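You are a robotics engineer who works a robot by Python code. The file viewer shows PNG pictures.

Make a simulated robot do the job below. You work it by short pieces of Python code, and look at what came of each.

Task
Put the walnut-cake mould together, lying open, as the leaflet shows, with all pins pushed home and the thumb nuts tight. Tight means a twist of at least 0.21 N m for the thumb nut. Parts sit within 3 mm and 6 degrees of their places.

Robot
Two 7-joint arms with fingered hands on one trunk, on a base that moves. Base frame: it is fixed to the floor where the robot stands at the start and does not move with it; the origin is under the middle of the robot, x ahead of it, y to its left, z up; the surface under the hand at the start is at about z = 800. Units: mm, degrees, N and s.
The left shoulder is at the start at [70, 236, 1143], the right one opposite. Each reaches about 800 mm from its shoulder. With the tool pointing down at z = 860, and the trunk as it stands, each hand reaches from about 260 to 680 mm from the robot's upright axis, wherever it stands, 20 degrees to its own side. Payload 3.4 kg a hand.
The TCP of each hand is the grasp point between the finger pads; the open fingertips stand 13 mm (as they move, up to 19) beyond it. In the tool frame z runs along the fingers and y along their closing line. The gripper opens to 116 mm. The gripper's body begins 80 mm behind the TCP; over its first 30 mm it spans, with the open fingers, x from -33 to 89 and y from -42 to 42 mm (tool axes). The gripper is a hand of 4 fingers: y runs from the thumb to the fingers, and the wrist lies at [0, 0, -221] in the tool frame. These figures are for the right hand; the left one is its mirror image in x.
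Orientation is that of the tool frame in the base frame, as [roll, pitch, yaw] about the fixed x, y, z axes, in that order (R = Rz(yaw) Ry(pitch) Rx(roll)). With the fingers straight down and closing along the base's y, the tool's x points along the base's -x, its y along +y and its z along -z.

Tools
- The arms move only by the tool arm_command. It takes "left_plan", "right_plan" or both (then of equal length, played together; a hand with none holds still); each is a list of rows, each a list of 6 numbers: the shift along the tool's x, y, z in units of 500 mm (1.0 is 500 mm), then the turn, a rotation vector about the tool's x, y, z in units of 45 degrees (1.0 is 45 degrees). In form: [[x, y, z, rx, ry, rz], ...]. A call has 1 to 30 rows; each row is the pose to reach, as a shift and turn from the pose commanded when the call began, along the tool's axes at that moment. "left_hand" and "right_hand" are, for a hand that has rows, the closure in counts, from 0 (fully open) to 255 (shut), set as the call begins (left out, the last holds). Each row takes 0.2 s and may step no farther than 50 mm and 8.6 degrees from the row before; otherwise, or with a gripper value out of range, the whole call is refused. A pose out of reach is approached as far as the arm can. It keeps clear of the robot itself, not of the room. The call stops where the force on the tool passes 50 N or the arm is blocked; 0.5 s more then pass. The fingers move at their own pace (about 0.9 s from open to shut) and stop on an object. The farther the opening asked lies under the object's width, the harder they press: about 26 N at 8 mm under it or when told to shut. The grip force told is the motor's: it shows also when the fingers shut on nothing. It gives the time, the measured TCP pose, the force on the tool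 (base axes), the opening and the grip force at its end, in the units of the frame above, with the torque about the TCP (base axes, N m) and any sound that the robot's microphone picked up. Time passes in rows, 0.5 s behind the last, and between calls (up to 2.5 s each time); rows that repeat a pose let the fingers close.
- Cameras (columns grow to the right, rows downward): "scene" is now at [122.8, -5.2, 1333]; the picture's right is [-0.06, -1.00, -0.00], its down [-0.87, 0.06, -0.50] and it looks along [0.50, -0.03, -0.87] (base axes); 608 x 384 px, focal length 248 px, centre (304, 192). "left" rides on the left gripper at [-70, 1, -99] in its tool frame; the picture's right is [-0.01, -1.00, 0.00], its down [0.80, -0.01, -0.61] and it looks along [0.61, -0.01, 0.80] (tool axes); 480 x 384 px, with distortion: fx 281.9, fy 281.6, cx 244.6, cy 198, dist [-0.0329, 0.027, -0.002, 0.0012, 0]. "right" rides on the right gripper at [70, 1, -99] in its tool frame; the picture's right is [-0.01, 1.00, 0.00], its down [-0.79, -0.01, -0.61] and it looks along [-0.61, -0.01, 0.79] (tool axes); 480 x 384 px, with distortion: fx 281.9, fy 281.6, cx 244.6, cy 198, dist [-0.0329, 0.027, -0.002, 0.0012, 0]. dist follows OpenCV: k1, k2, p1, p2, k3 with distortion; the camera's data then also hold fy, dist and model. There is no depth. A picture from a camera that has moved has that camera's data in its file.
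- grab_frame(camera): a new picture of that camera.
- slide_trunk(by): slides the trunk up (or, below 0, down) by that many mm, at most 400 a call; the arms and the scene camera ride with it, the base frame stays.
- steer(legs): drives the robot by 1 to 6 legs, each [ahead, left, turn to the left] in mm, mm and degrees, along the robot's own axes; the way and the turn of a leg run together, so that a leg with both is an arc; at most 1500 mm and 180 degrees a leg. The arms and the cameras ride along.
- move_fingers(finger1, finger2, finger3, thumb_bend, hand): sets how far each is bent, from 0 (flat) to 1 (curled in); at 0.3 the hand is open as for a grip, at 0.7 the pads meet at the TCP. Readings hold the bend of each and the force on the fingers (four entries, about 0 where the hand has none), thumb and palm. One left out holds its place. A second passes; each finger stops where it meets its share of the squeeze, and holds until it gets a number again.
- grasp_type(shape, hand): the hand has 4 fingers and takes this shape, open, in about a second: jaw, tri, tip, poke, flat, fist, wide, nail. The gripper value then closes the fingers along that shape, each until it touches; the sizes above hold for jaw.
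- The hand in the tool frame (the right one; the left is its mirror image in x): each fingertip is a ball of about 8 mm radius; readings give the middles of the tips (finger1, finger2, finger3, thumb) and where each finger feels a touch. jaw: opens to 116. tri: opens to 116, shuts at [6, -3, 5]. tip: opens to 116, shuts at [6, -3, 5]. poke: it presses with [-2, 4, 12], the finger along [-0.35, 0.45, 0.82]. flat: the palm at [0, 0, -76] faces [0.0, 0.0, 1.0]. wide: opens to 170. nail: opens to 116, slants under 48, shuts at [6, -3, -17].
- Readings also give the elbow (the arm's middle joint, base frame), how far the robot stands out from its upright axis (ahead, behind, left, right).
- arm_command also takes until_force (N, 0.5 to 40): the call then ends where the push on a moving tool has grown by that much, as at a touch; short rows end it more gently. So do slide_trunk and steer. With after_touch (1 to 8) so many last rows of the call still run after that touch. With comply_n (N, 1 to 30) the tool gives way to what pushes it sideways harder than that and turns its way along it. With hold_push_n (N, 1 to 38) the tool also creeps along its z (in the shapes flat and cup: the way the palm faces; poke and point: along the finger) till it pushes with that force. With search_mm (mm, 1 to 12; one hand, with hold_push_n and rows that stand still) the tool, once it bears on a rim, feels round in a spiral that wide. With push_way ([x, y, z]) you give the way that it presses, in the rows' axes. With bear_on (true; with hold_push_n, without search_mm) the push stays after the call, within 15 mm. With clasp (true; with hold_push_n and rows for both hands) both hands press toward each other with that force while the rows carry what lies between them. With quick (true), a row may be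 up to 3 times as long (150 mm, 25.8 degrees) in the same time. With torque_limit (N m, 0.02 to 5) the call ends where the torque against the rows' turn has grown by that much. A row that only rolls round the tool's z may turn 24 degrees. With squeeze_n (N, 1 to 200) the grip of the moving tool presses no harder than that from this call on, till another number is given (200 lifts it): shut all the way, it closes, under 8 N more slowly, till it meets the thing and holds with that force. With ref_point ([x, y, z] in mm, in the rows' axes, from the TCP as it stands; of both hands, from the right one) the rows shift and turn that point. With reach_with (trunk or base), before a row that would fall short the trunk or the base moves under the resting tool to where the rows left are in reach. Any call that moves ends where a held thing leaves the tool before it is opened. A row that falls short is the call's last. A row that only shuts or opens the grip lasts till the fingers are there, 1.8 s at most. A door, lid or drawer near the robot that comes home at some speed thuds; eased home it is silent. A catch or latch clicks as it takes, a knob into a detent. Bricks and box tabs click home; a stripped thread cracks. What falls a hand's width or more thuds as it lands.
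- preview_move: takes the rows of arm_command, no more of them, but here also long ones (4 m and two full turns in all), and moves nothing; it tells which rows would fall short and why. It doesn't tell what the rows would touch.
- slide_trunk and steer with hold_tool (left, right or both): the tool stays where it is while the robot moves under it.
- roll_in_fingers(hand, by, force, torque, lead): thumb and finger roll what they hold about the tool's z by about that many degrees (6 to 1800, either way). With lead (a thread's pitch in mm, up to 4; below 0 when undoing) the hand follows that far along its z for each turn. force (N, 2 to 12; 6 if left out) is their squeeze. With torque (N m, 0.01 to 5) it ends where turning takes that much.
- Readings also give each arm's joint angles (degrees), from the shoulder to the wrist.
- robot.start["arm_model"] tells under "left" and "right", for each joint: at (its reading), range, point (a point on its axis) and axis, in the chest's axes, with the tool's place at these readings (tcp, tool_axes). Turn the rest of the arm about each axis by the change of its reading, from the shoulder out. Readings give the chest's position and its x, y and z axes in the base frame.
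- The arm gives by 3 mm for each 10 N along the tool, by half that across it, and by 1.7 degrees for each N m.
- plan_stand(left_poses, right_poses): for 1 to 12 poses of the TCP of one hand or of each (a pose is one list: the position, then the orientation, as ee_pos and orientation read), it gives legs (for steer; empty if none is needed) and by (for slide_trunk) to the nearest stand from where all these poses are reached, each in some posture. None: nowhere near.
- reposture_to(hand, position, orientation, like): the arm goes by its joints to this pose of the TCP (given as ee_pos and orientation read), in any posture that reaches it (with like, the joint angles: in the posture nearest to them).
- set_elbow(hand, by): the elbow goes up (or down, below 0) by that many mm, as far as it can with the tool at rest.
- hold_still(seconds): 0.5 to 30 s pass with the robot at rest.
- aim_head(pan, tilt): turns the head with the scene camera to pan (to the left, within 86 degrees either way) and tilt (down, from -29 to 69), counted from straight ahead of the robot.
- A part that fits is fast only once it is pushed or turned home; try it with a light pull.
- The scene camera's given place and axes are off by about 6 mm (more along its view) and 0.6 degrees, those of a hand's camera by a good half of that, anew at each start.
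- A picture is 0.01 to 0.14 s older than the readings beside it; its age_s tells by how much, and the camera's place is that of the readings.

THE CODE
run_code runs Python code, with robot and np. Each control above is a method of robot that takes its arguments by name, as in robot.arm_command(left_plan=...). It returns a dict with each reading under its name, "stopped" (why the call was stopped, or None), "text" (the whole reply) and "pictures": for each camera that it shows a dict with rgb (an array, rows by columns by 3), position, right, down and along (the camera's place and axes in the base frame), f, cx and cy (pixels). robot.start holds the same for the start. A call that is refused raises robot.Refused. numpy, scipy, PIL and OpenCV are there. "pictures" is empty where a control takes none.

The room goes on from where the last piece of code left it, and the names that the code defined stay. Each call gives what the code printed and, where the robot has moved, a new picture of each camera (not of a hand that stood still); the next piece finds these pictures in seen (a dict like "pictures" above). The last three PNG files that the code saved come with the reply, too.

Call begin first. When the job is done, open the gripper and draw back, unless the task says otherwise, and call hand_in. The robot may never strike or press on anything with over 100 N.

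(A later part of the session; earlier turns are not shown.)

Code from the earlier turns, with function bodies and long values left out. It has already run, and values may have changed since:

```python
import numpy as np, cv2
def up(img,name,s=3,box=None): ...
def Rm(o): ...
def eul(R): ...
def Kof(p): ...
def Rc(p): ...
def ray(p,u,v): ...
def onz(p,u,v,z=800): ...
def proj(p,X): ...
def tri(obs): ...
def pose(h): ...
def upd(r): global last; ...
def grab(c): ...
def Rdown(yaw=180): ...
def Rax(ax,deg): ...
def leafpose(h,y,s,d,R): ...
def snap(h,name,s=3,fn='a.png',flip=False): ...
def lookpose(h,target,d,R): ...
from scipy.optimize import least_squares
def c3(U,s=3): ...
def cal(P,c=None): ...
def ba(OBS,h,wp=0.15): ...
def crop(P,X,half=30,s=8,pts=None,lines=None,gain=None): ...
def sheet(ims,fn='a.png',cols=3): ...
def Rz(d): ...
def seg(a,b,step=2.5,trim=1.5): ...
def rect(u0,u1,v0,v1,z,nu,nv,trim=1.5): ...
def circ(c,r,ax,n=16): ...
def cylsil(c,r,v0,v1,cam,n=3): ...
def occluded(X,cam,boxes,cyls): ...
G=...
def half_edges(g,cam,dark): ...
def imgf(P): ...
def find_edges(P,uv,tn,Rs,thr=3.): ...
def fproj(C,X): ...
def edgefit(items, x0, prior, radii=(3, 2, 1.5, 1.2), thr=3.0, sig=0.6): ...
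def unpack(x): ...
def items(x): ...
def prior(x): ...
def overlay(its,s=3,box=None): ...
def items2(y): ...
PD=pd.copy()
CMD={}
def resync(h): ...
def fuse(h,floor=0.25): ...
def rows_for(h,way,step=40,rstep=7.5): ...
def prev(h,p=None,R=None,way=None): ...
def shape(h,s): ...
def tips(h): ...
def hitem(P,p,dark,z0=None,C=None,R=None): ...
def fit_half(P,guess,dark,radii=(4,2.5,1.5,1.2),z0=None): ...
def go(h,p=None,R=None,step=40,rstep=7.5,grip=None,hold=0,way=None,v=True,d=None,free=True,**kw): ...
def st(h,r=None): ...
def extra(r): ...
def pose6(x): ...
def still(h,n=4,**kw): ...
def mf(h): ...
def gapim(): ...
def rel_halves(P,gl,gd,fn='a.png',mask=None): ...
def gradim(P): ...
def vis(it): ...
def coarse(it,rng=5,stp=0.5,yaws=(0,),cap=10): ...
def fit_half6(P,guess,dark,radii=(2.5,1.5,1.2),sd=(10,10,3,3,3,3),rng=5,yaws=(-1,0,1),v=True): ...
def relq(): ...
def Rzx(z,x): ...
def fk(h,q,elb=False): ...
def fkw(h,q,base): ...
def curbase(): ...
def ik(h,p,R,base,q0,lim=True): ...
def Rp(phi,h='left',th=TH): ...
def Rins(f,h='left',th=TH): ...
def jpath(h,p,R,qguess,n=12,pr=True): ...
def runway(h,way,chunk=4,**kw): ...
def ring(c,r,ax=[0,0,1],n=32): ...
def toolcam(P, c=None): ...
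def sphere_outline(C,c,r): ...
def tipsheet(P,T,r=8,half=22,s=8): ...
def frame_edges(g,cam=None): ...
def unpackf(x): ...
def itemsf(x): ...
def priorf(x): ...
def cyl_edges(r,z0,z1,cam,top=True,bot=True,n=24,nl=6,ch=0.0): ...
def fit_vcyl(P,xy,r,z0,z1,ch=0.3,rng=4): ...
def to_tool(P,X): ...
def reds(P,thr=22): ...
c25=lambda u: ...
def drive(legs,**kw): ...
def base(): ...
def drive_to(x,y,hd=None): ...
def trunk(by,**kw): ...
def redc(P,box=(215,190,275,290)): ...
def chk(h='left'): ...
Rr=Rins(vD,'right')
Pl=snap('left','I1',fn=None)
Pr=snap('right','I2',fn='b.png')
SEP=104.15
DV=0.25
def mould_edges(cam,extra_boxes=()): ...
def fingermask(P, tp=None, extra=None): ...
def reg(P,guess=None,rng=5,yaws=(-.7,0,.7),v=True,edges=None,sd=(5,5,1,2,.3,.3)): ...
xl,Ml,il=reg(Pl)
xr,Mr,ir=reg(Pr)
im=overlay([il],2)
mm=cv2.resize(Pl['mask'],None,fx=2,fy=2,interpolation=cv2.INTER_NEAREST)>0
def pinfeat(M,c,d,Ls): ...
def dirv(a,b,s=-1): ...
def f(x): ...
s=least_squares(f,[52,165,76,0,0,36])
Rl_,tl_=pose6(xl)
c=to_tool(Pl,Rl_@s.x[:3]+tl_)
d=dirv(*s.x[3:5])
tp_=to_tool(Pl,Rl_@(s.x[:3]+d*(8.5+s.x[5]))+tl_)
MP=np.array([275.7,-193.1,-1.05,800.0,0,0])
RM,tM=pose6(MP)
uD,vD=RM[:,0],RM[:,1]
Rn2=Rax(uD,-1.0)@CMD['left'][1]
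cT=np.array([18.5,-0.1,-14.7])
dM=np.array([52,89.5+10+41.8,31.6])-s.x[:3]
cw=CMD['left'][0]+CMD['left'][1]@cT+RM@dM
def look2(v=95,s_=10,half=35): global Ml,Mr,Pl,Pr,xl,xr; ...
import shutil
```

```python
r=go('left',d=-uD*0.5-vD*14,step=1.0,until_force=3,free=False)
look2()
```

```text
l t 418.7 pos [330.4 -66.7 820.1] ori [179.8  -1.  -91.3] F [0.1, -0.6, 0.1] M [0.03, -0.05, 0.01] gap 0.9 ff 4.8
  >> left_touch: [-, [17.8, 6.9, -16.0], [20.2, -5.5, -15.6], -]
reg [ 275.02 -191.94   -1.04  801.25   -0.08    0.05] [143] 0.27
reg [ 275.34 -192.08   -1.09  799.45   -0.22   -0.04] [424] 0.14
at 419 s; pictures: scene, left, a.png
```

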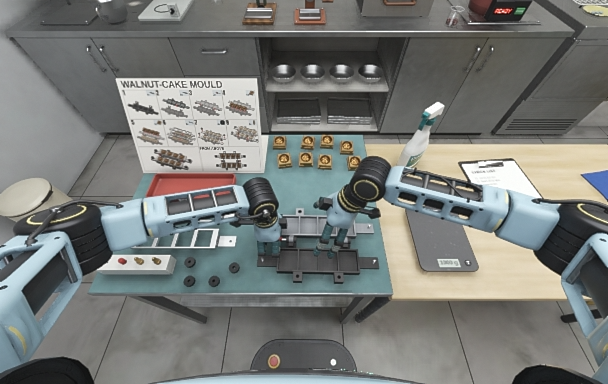

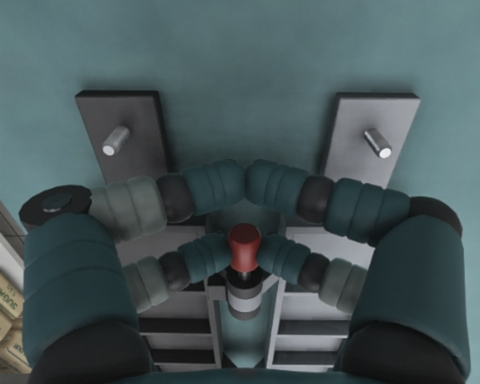

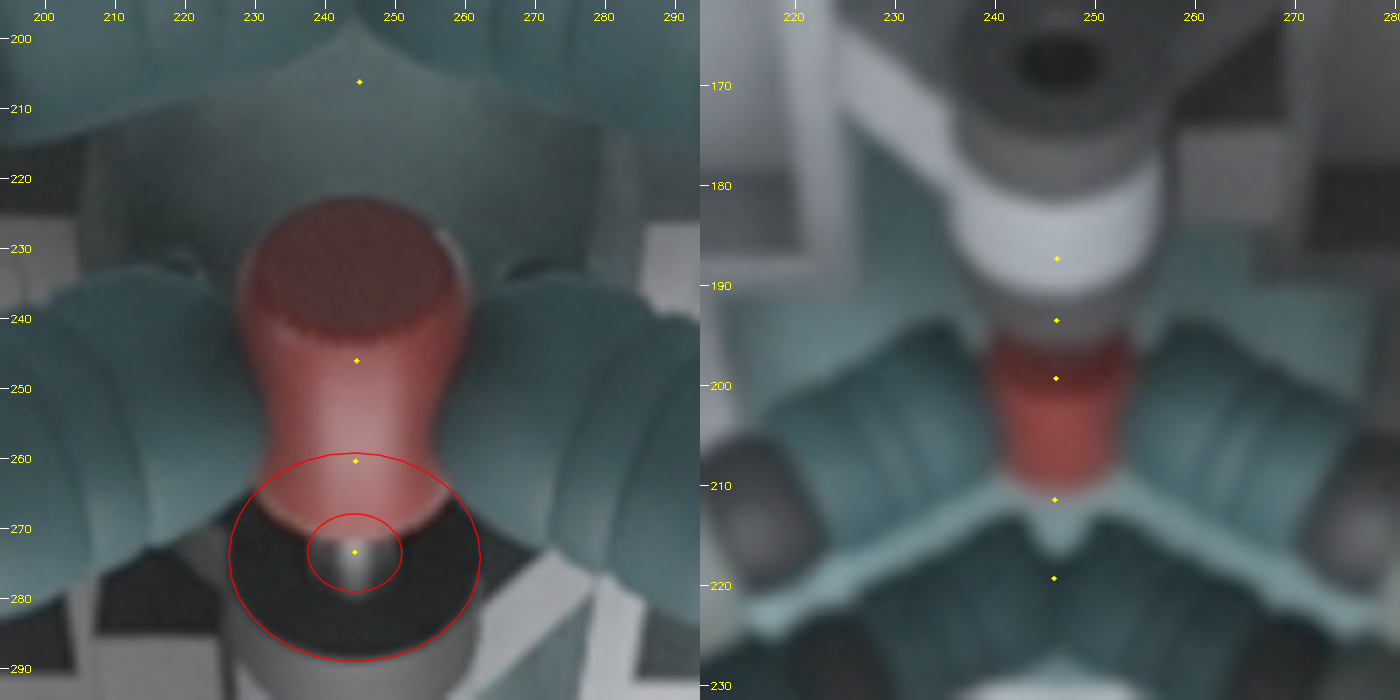

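```python
r=go('left',d=-vD*15,step=1.0,until_force=4,free=False)
look2()
```

```text
l t 422.1 pos [330.5 -79.2 820.8] ori [179.8  -1.2 -91.3] F [0.0, 1.6, 0.0] M [-0.04, 0.04, -0.03] gap 0.8 ff 5.2
  >> left_touch: [-, [19.5, 7.1, -15.5], [19.0, -6.5, -15.2], -]
reg [ 274.45 -192.83   -1.09  800.96   -0.25    0.06] [146] 0.22
reg [ 275.34 -192.11   -1.09  799.46   -0.24   -0.04] [413] 0.14
at 422 s; pictures: scene, left, a.png
```

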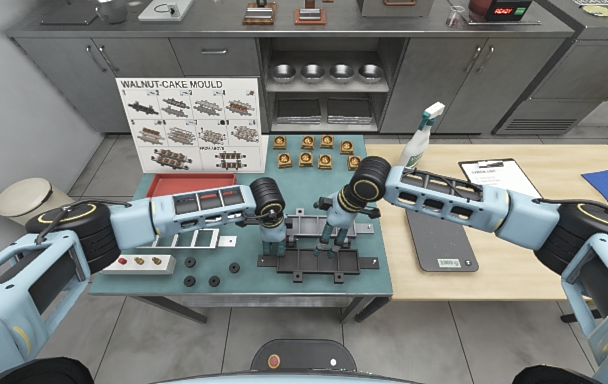

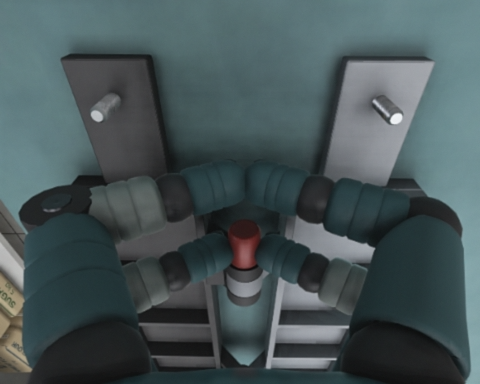

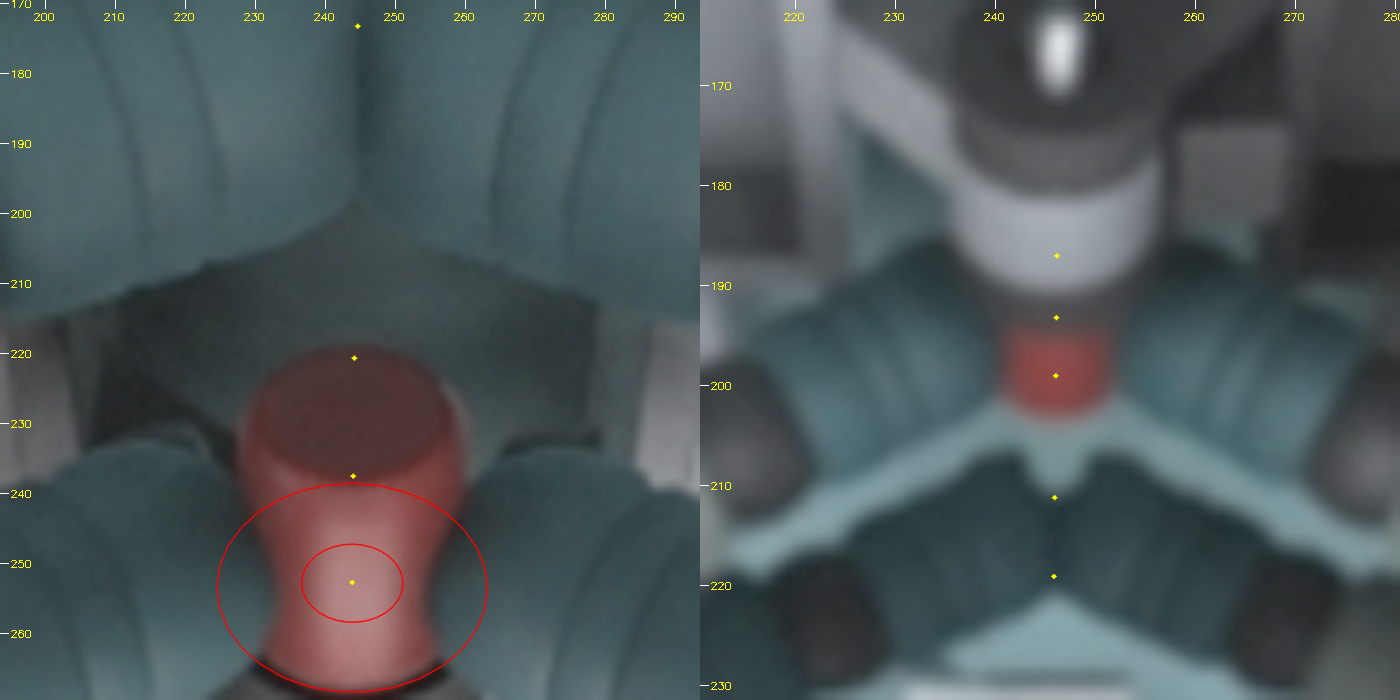

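```python
r=go('left',grip=205,hold=4,free=False)
r=go('left',d=vD*22+[0,0,-1.5],step=5)
r=go('left',grip=255,hold=8,free=False)
r=go('left',d=-vD*14,step=1.0,until_force=6,free=False)
look2()
for i in range(3):
    r=go('left',d=-vD*1.0,hold=3,free=False,v=False); print(mf('left'),r['left_ee_pos']); extra(r)
    Pr=snap('right','I2',fn=None); x_,_,_=reg(Pr)
    if abs(x_[1]-xr[1])>0.5 or mf('left')[1]>14: break
```

```text
l t 423.8 pos [330.1 -79.1 820.1] ori [179.8  -1.1 -91.2] F [0.8, -0.6, 0.0] M [-0.01, 0.03, 0.02] gap 22.8 ff 0.1
l t 425.2 pos [330.3 -59.1 817.7] ori [179.8  -1.1 -91.3] F [0.5, -0.5, 0.7] M [-0.03, 0.0, 0.01] gap 22.8 ff 0.1
l t 428.0 pos [330.4 -59.3 817.7] ori [179.8  -1.  -91.2] F [0.5, 0.7, 0.2] M [0.02, 0.01, 0.02] gap 0.1 ff 5.3
l t 430.1 pos [331.2 -62.3 818.7] ori [179.9  -1.1 -91.2] F [-0.4, 3.3, -0.1] M [-0.04, -0.03, -0.02] gap 0.1 ff 5.0
  >> stopped in row 8 (left hand): force reached
reg [ 274.7  -194.3    -0.93  800.77   -0.1     0.06] [158] 0.28
reg [ 274.95 -192.08   -1.07  799.74   -0.13   -0.  ] [419] 0.13
[-0.31  4.9  -0.18] [331.2, -62.4, 818.9]
reg [ 275.02 -192.14   -1.06  799.68   -0.13    0.02] [419] 0.13
[-0.57  6.61 -0.2 ] [331.2, -62.7, 818.9]
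reg [ 275.55 -191.97   -1.05  800.39   -0.16    0.02] [418] 0.13
[-0.43  6.8  -0.21] [331.2, -62.8, 818.9]
reg [ 275.59 -191.98   -1.05  800.38   -0.16    0.02] [415] 0.12
at 433 s; pictures: scene, left, a.png
```

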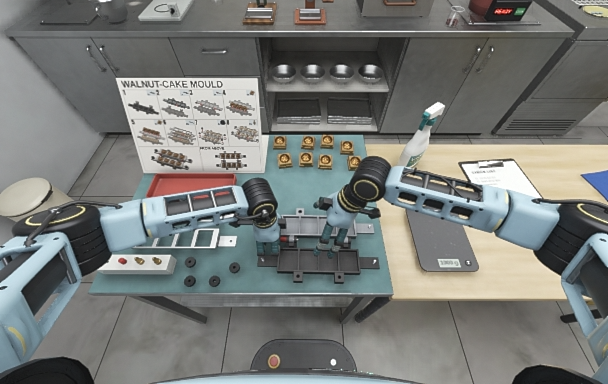

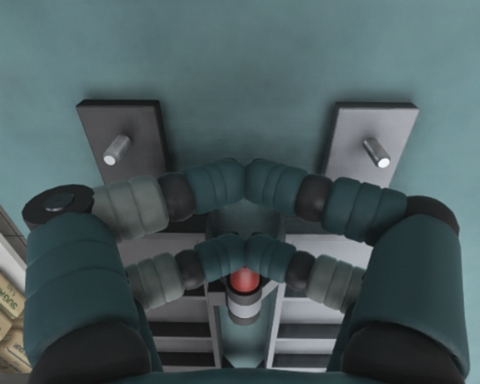

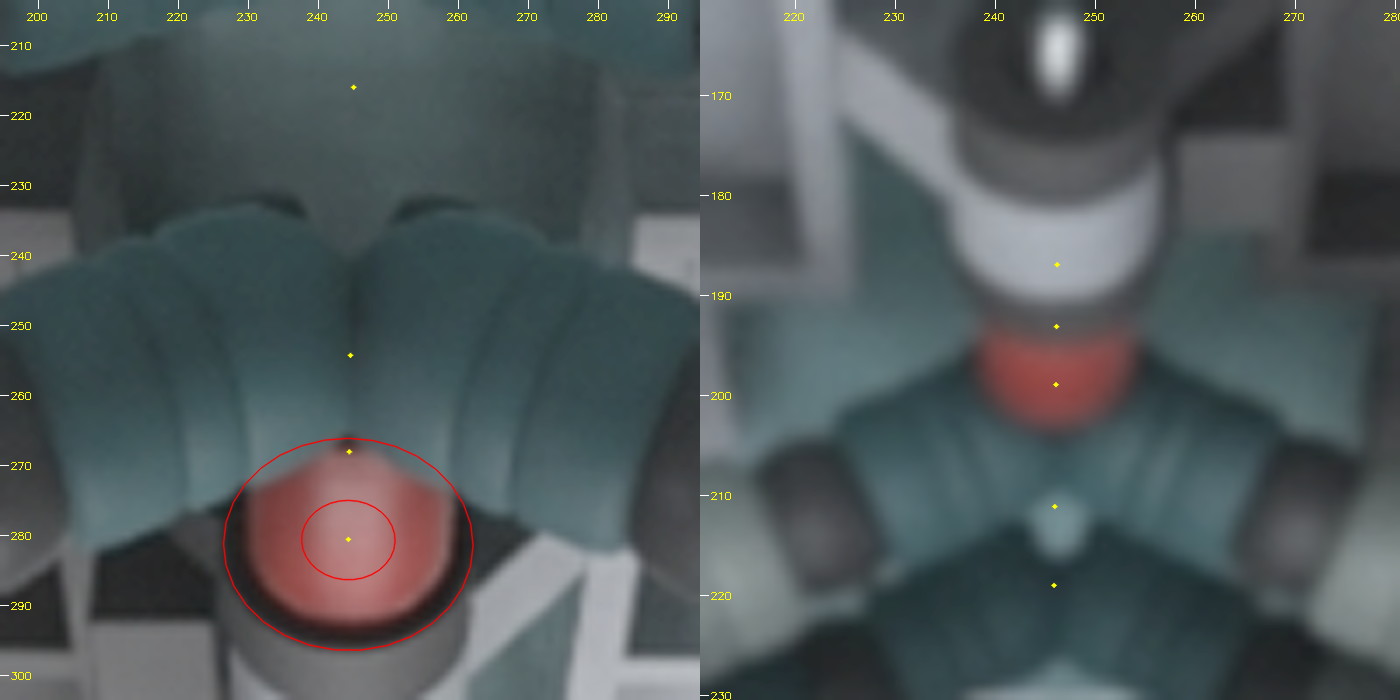

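```python
Pr0=snap('right','I3',fn=None)
def shift(P0,P1,box):
    a=cv2.cvtColor(P0['rgb'],cv2.COLOR_RGB2GRAY).astype(np.float32)[box[1]:box[3],box[0]:box[2]]; b=cv2.cvtColor(P1['rgb'],cv2.COLOR_RGB2GRAY).astype(np.float32)[box[1]:box[3],box[0]:box[2]]
    W=np.eye(2,3,dtype=np.float32)
    try: cv2.findTransformECC(a,b,W,cv2.MOTION_TRANSLATION,(3,50,1e-5),None,1)
    except Exception as e: return None
    return W[:,2].copy()
for i in range(6):
    r=go('left',d=-vD*1.0,hold=3,free=False,v=False); Pr=snap('right','I2',fn=None)
    sm=shift(Pr0,Pr,(270,20,370,130)); sl=shift(Pr0,Pr,(120,20,220,130)); sn=shift(Pr0,Pr,(305,230,335,265)); sp=shift(Pr0,Pr,(238,158,256,175))
    print(mf('left'),r['left_ee_pos'],'dark',sm,'light',sl,'nuts',sn,'tip',sp); extra(r)
    if (sm is not None and sn is not None and np.abs(sm-sn).max()>0.8) or mf('left')[1]>15: break
look2()
```

```text
[0.01 9.17 0.11] [329.1, -61.6, 818.0] dark [ 0.05 -0.47] light [-0.13 -0.58] nuts [ 0.02 -0.01] tip [-0.05 -0.15]
  >> left_touch: [-, [20.9, 1.9, -17.6], [22.1, -2.9, -16.5], -]
[-0.59 11.62  1.61] [329.1, -61.8, 817.5] dark [ 0.01 -0.91] light [-0.38 -1.13] nuts [ 0.02 -0.03] tip [-0.2  -0.57]
  >> left_touch: [-, [22.4, 3.3, -17.0], [21.8, -2.7, -16.8], -]
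reg [ 274.78 -193.01   -1.03  801.5    -0.08    0.13] [161] 0.26
reg [ 275.4  -192.31   -1.11  799.81   -0.13   -0.01] [414] 0.13
at 435 s; pictures: scene, a.png
```

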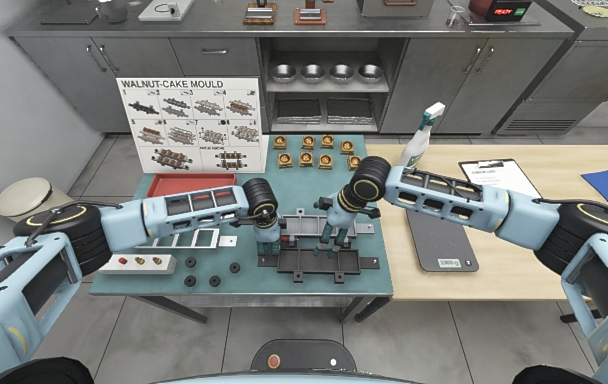

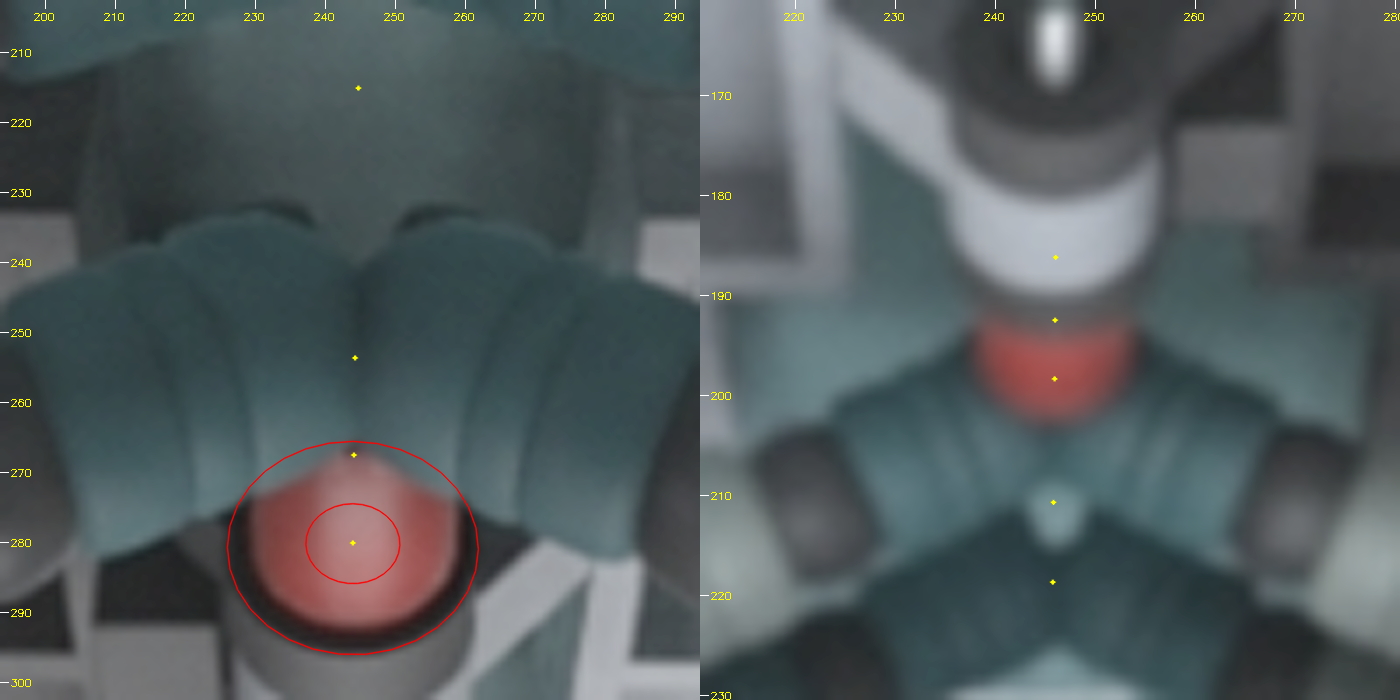

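```python
r=go('left',d=vD*8,step=2,v=False,free=False)
r=go('left',grip=205,hold=4,free=False,v=False)
p_=CMD['left'][0]; print(p_, pose('left')[0]); resync('left')
tgt=RM@[52,89.5+8.5,32.0]+tM-CMD['left'][1]@[19,0,-15]; print(tgt)
r=go('left',tgt,step=4,until_force=3)
r=go('left',grip=255,hold=8,free=False,squeeze_n=5)
Pr0=snap('right','I3',fn=None)
for i in range(3):
    r=go('left',d=vD*1.2,hold=3,free=False,v=False); Pr=snap('right','I2',fn=None)
    print(mf('left'),r['left_ee_pos'],'dark',shift(Pr0,Pr,(270,20,370,130)),'tip',shift(Pr0,Pr,(238,158,256,175))); extra(r)
look2()
```

```text
[329.78 -59.27 817.77] [330.5 -59.6 817.7]
[329.85 -77.34 816.67]
l t 439.0 pos [330.  -75.9 816.7] ori [179.8  -1.  -91.3] F [-0.7, 0.1, 0.1] M [0.04, -0.05, 0.0] gap 22.3 ff 0.0
l t 441.8 pos [330.1 -75.9 816.9] ori [179.8  -1.1 -91.3] F [-0.4, -0.8, 1.4] M [0.01, -0.02, 0.02] gap 1.0 ff 4.9
  >> left_touch: [-, [18.7, 6.5, -15.9], [19.2, -7.2, -17.3], -]
[ 0.2  -1.08  1.04] [330.0, -75.4, 816.7] dark [-0.09  0.32] tip [-0.17  0.65]
  >> left_touch: [-, [19.4, 7.4, -16.5], [19.4, -7.5, -17.6], -]
[ 0.46 -1.31  1.43] [330.6, -76.2, 817.3] dark [-0.07  0.36] tip [-0.3   0.91]
  >> left_touch: [-, [19.5, 6.7, -15.6], [19.1, -6.4, -16.8], -]
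[ 0.11 -1.28  1.12] [330.8, -74.0, 816.4] dark [-0.14  0.42] tip [-0.13  1.26]
  >> left_touch: [-, [18.4, 7.3, -15.4], [19.3, -7.0, -16.8], -]
reg [ 275.42 -192.14   -1.06  800.98   -0.43    0.07] [126] 0.17
reg [ 275.99 -190.89   -1.18  799.61   -0.24   -0.04] [426] 0.12
at 445 s; pictures: scene, left, a.png
```

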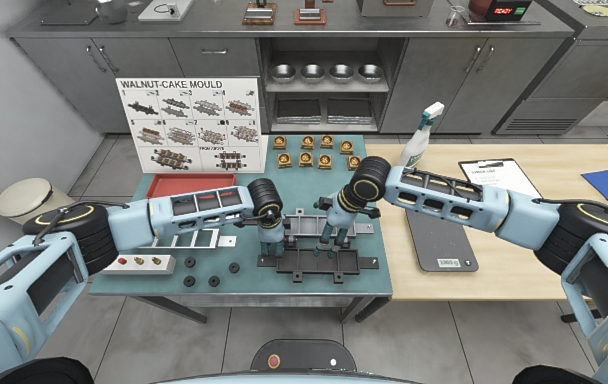

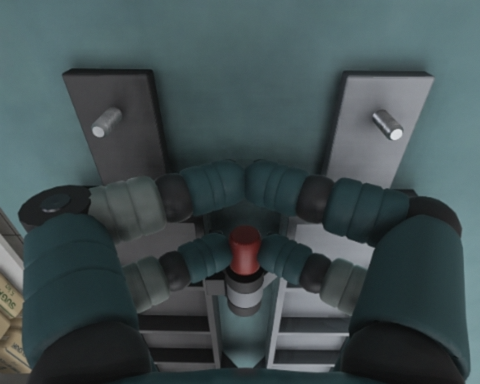

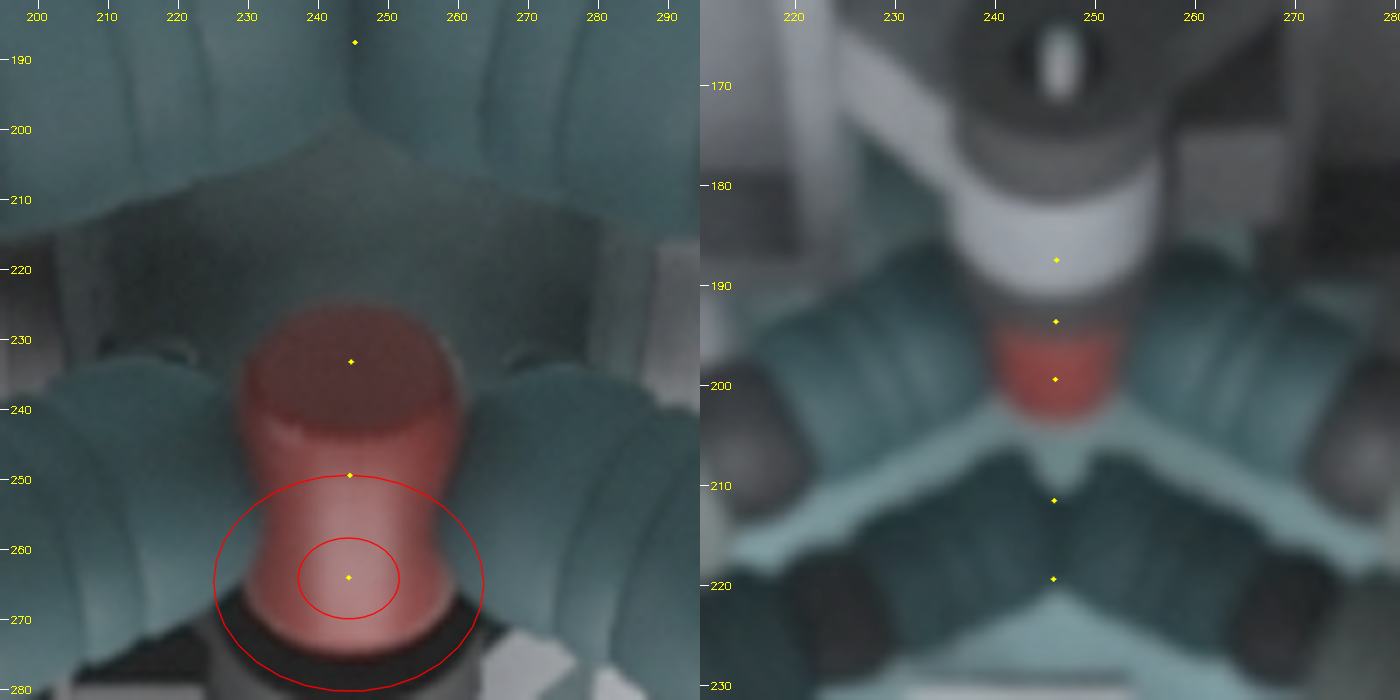

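```python
r=go('left',d=-vD*4+[0,0,1],step=1,until_force=4,free=False)
r=go('left',grip=205,hold=4,free=False,v=False)
r=go('left',d=vD*22,step=5,v=False)
r=go('left',grip=255,hold=8,free=False,v=False)
# right hand holds the mould down: fingertips into the pockets
r=go('right',d=[0,-40,30],v=False)
Rh=Rdown(-90+MP[2])
ph=RM@[52,-46,0]+tM
r=go('right',[ph[0],ph[1],870],Rh,grip=60,hold=3)
Pr=snap('right','I2',fn='a.png'); Pr['mask']=fingermask(Pr); xr,Mr,ir=reg(Pr); print(tips('right'))
```

```text
l t 446.0 pos [330.5 -76.9 817.2] ori [179.8  -1.  -91.2] F [0.1, 1.2, -0.2] M [0.01, -0.02, 0.01] gap 1.0 ff 5.3
  >> left_touch: [-, [18.9, 7.1, -15.5], [18.7, -6.7, -16.0], -]
r t 454.0 pos [ 327.8 -240.4  869.8] ori [-180.     0.1  -91. ] F [0.1, 0.5, -0.3] M [-0.02, -0.04, -0.02] gap 87.9 ff 0.1
reg [ 275.73 -192.04   -1.11  799.27   -0.08    0.04] [513] 0.16
[[ 18.8  51.8   4.8]
 [-19.   53.4   4.2]
 [-18.9 -52.1   3.8]
 [ 19.  -52.3   5.4]]
at 454 s; pictures: scene, right, left, a.png
```

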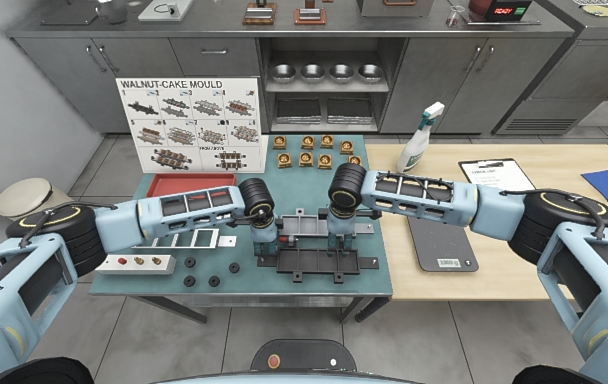

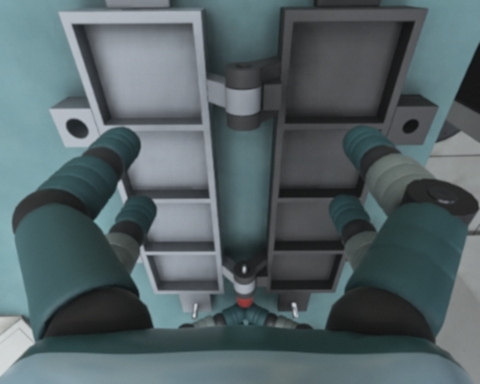

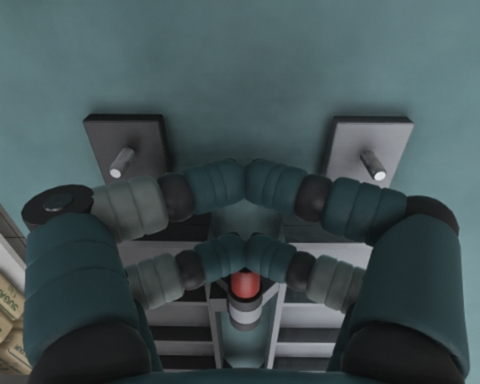

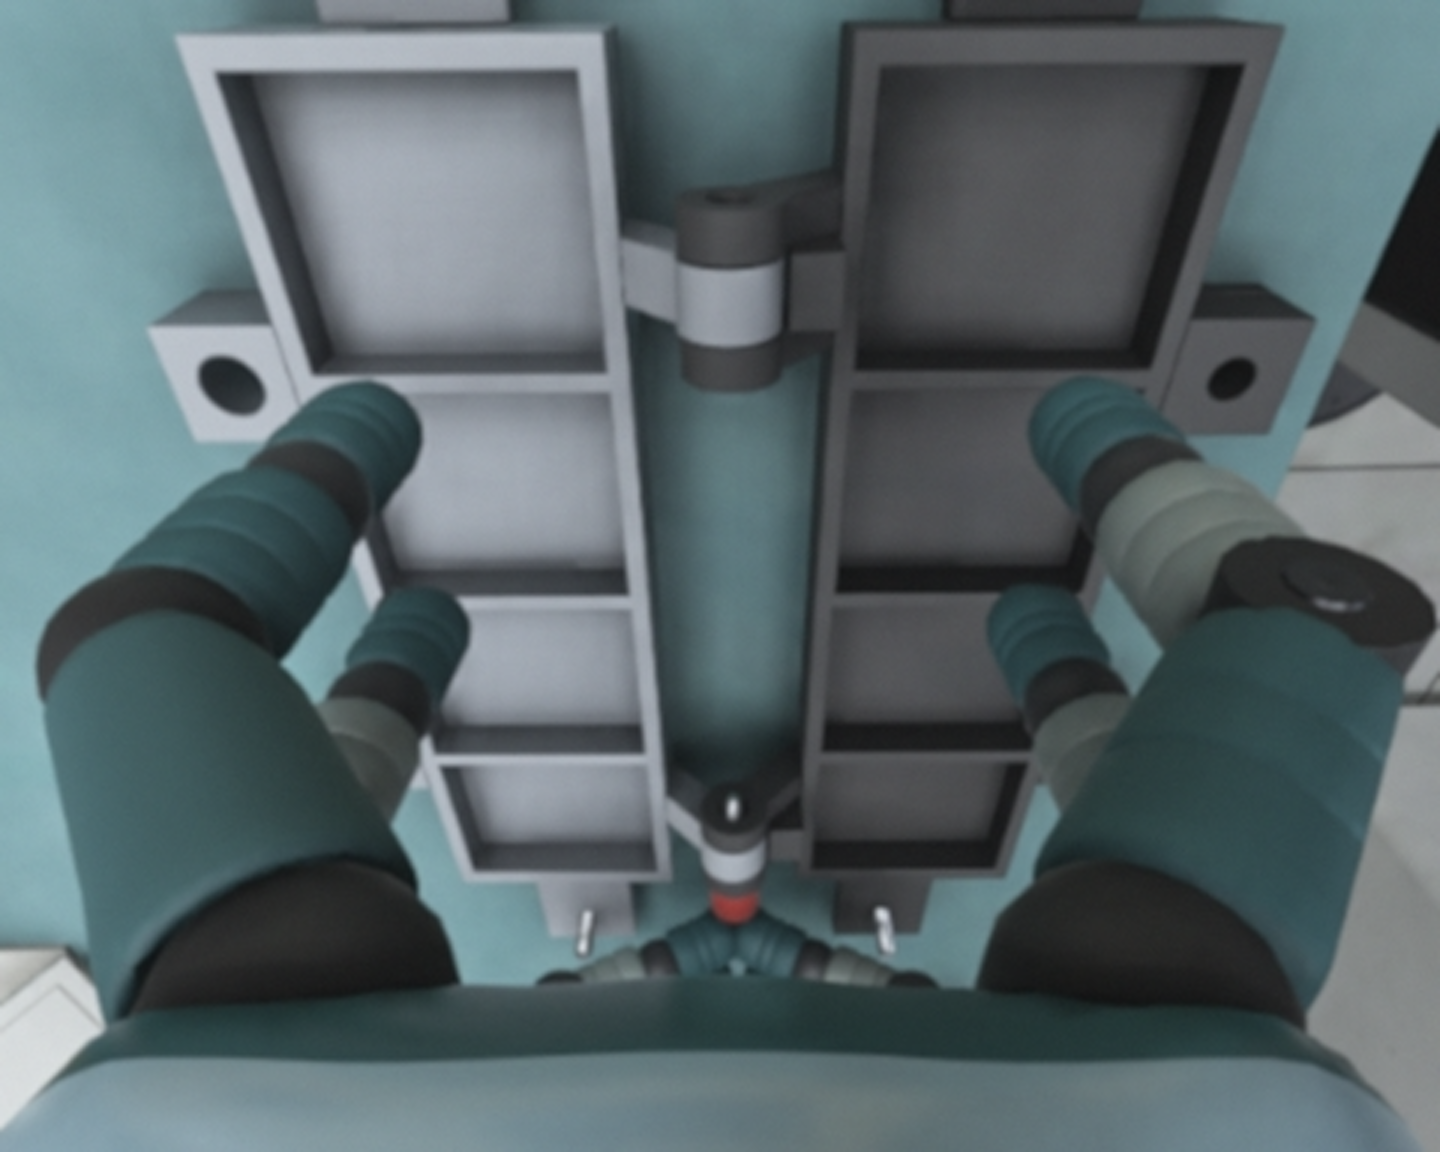

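```python
ph=RM@[52,-47,0]+tM+[0,0.8,0]
r=go('right',[ph[0],ph[1],836],Rh,step=8,until_force=3)
r=go('right',[ph[0],ph[1],815],Rh,step=1.5,until_force=6)
r=go('right',d=[0,0,-5],step=1,hold=3,free=False); print(mf('right'),tips('right'))
r=go('left',d=-vD*12,step=1.0,until_force=6,free=False)
Pr0=snap('right','I3',fn=None); Pl0=snap('left','I4',fn=None)
for i in range(8):
    r=go('left',d=-vD*1.3,hold=3,free=False,v=False); Pr=snap('right','I2',fn=None)
    print(mf('left'),mf('right'),r['left_ee_pos'],'dark',shift(Pr0,Pr,(270,20,370,110))); extra(r)
    if mf('left')[1]>24: break
Pl=snap('left','I1',fn=None)
sheet([crop(Pl0,[244,275],40,8,gain=.7),crop(Pl,[244,275],40,8,gain=.7)],cols=2)
```

```text
r t 455.8 pos [ 327.4 -240.6  836.9] ori [-180.     0.2  -91. ] F [-0.2, -0.7, -0.1] M [-0.01, 0.0, -0.04] gap 88.1 ff 0.2
r t 458.9 pos [ 326.6 -240.1  821.9] ori [-179.9    0.1  -91. ] F [-0.1, -0.4, 0.8] M [-0.01, 0.01, -0.01] gap 88.0 ff 0.0
  >> right_touch: [-, [-17.3, 56.3, 12.4], -, [18.9, -56.1, 11.7]]
  >> stopped in row 13 (right hand): force reached
r t 460.8 pos [ 326.7 -240.   821.8] ori [179.9   0.  -91. ] F [-0.9, -2.2, 13.7] M [-0.07, 0.12, 0.02] gap 88.6 ff 0.1
  >> right_touch: [[19.2, 57.9, 11.8], [-18.2, 58.0, 11.4], [-18.5, -56.5, 12.7], [18.3, -58.2, 11.6]]
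[ 0.49 -1.81 15.38] [[ 18.7  53.8   5. ]
 [-19.   52.1   5. ]
 [-18.9 -52.1   3.8]
 [ 19.  -52.3   5.4]]
l t 463.5 pos [330.5 -61.9 819.4] ori [179.8  -1.2 -91.4] F [-0.6, 3.3, 1.2] M [-0.06, -0.02, -0.03] gap 0.0 ff 5.8
  >> right_touch: [[18.9, 56.1, 11.5], -, -, -]
  >> stopped in row 11 (left hand): force reached
[-0.68  4.87  1.19] [-0.11 -0.56  1.27] [329.1, -62.5, 819.0] dark [-0.16 -2.3 ]
  >> right_touch: [-, -, [-18.1, -54.5, 11.5], -]
[-0.6   6.76  1.93] [ 0.04 -0.03  0.82] [329.0, -62.7, 818.9] dark [-0.06 -3.69]
  >> right_touch: [-, [-18.3, 54.9, 12.1], -, -]
[-0.34  9.44  2.67] [ 0.16 -0.82  1.03] [329.0, -63.0, 818.8] dark [ 0.02 -4.53]
  >> left_touch: [-, -, [22.0, -2.5, -18.2], -]
  >> right_touch: [[13.9, 53.0, 5.3], [-17.8, 55.6, 12.3], -, -]
[-0.51 12.1   2.84] [ 0.32 -1.14  0.77] [329.8, -62.0, 817.9] dark [ 0.09 -5.03]
  >> left_touch: [-, [21.4, 1.4, -17.4], [22.5, -2.8, -18.2], -]
  >> right_touch: [[12.9, 52.8, 6.3], -, [-17.7, -53.1, 12.3], [12.7, -51.8, 5.2]]
[ 0.46 14.21  2.92] [ 0.   -1.1   0.59] [329.4, -62.4, 817.8] dark [ 0.85 -5.86]
  >> left_touch: [-, [21.2, 2.2, -17.1], [21.9, -3.9, -18.1], -]
  >> right_touch: [[15.4, 55.1, 8.1], -, -, [11.8, -52.5, 3.6]]
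[-0.36 16.76  3.88] [ 0.08 -1.69  1.44] [329.3, -62.8, 819.2] dark [ 0.46 -6.68]
  >> left_touch: [-, [22.6, 2.9, -17.2], [21.3, -3.5, -17.9], -]
  >> right_touch: [[11.9, 52.2, 3.2], [-18.0, 55.6, 12.9], [-18.8, -52.8, 11.6], [12.2, -52.5, 3.2]]
[-0.43 18.37  2.05] [-0.7  -2.57  0.84] [330.2, -64.5, 817.9] dark [ 0.95 -8.14]
  >> left_touch: [-, [21.5, 3.0, -16.8], [22.2, -3.9, -18.3], -]
  >> right_touch: [[11.8, 52.9, 3.2], [-18.7, 55.8, 12.8], -, [15.2, -53.8, 6.7]]
[ 0.86 19.3   2.03] [ 0.62 -3.94  5.47] [330.0, -64.7, 818.0] dark [ 3.17 -9.02]
  >> left_touch: [-, [22.1, 2.2, -16.8], [22.3, -3.5, -17.6], -]
  >> right_touch: [[16.0, 49.5, 9.3], -, -, [12.3, -49.9, 3.2]]
at 472 s; pictures: scene, right, left, a.png
```

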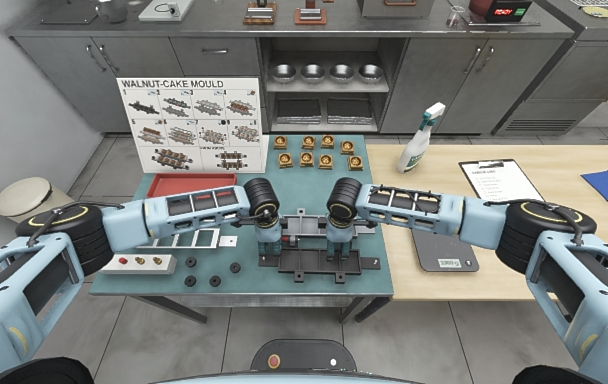

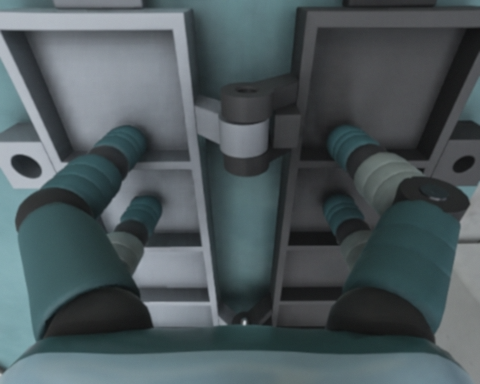

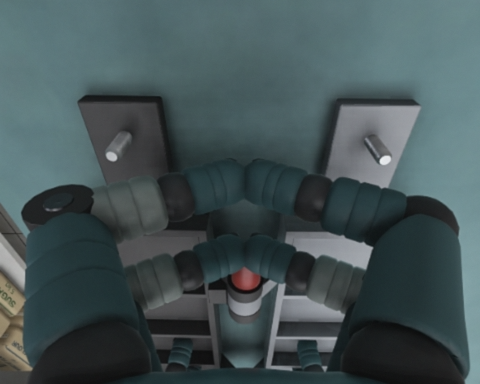

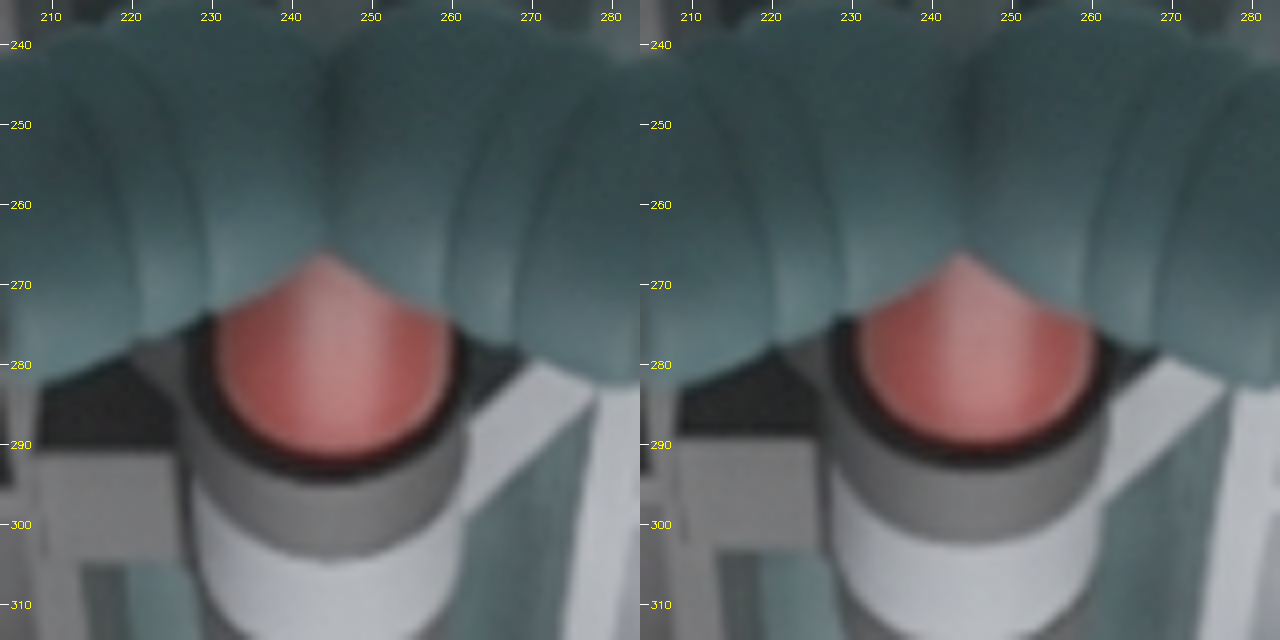

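```python
r=go('left',d=vD*14,step=2,v=False,free=False); resync('left')
resync('right'); r=go('right',d=[0,0,50],step=8,v=False)
r=go('right',[330,-205,900],Rr,grip=0,hold=3,v=False)
Pr=snap('right','I2',fn=None); xr,Mr,ir=reg(Pr)
r=go('left',grip=205,hold=4,free=False,v=False)
Pl=snap('left','I1',fn=None); Pl['mask']=fingermask(Pl,extra=(225,215,265,305)); xl,Ml,il=reg(Pl,xr)
Rq,tq=pose6(xl); e=to_tool(Pl,Rq@[52,98,31.4]+tq); print('head in tool',e)
r=go('left',d=CMD['left'][1]@(e-[19,0,-15.5]),step=4,until_force=3)
r=go('left',grip=255,hold=8,free=False,squeeze_n=5); print(mf('left'))
Pr0=snap('right','I3',fn=None)
for i in range(4):
    r=go('left',d=vD*1.0,hold=3,free=False,v=False); Pr=snap('right','I2',fn=None)
    print(mf('left'),r['left_ee_pos'],'dark',shift(Pr0,Pr,(270,20,370,130)),'tip',shift(Pr0,Pr,(238,156,256,174)))
sheet([crop(Pr0,[246,185],30,10),crop(Pr,[246,185],30,10)],cols=2)
```

```text
reg [ 276.05 -192.51   -1.13  800.12   -0.18   -0.02] [438] 0.18
reg [ 275.49 -196.12   -1.11  800.3    -0.37    0.03] [152] 0.33
head in tool [ 39.62  -0.99 -12.39]
l t 481.2 pos [329.4 -79.7 816.3] ori [179.7  -1.  -91.2] F [0.3, 0.7, -0.6] M [0.02, 0.01, -0.02] gap 22.6 ff 0.1
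l t 484.0 pos [329.4 -79.8 816.2] ori [179.8  -1.  -91.2] F [0.5, -0.9, -0.1] M [-0.01, 0.01, 0.02] gap 1.6 ff 4.9
  >> left_touch: [-, [18.1, 6.2, -16.9], [18.3, -8.5, -17.0], -]
[-0.01  0.04 -0.12]
[ 0.17  0.37 -0.38] [328.9, -78.3, 815.4] dark [0.01 0.07] tip [0.07 1.01]
[ 0.07  0.21 -0.11] [330.2, -78.7, 814.9] dark [ 0.03 -0.01] tip [0.07 1.43]
[-0.39 -0.2  -0.04] [329.9, -77.8, 817.0] dark [-0.02 -0.02] tip [0.26 2.26]
[-0.29  0.1  -0.21] [330.1, -75.8, 815.7] dark [-0.08 -0.05] tip [-0.09  3.2 ]
at 488 s; pictures: scene, right, left, a.png
```

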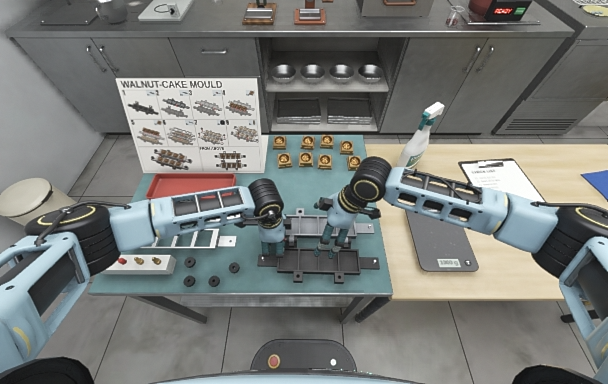

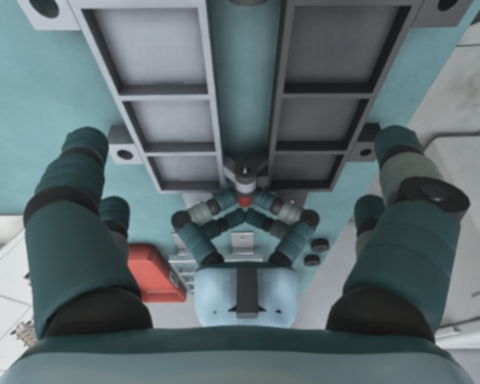

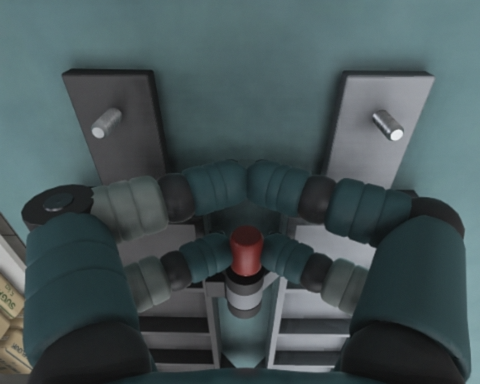

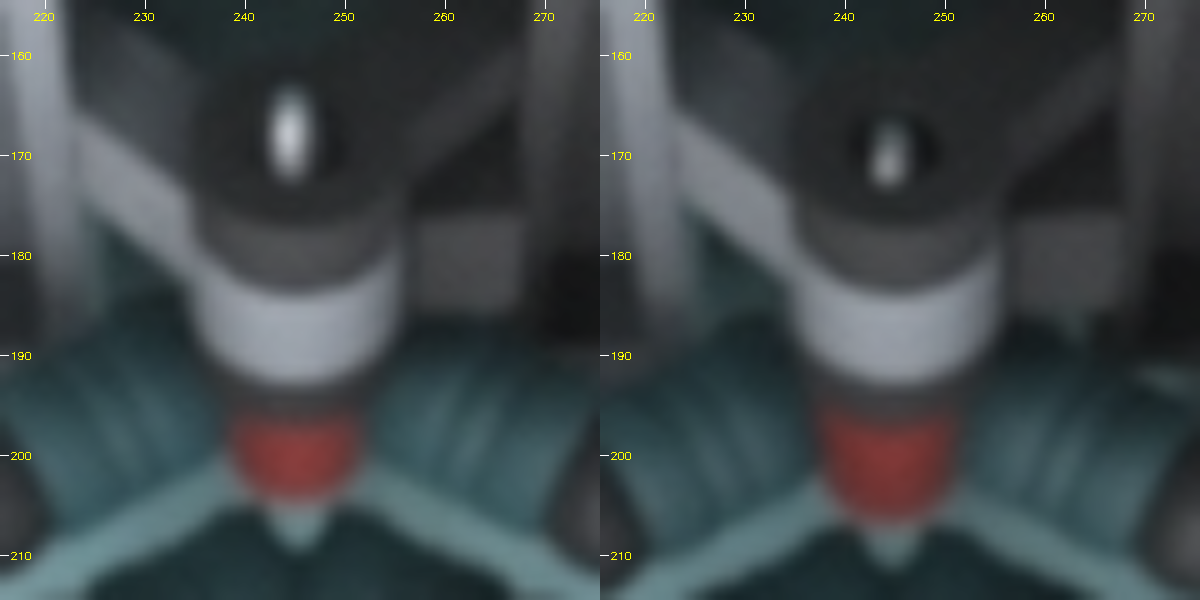

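```python
r=go('left',d=-vD*4.5,step=1,until_force=3,free=False)
r=go('left',grip=205,hold=4,free=False,v=False)
r=go('left',d=vD*22+[0,0,1],step=5,v=False)
r=go('left',grip=255,hold=8,free=False,v=False)
r=go('left',d=-vD*14,step=1.0,until_force=6,free=False)
Pl=snap('left','I1',fn=None)
r=go('left',d=vD*12,step=3,v=False)
Pr=snap('right','I2',fn=None); Pl2=snap('left','I1',fn=None)
sheet([crop(Pl,[244,280],30,10,gain=.7),crop(Pl2,[244,290],30,10,gain=.7),crop(Pr,[246,185],30,10)],cols=3)
r=go('left',d=[0,20,100],step=20,v=False)
```

```text
l t 489.0 pos [331.2 -78.9 816. ] ori [179.7  -1.  -91.2] F [-0.3, -0.2, -0.6] M [-0.02, 0.02, -0.04] gap 1.6 ff 4.9
  >> left_touch: [-, [19.1, 5.9, -17.6], [19.4, -8.2, -17.5], -]
l t 497.0 pos [330.5 -62.9 815.9] ori [179.8  -1.2 -91.2] F [0.2, 5.0, 0.0] M [-0.13, -0.05, 0.0] gap 0.3 ff 4.8
  >> stopped in row 10 (left hand): force reached
at 500 s; pictures: scene, left, a.png
```

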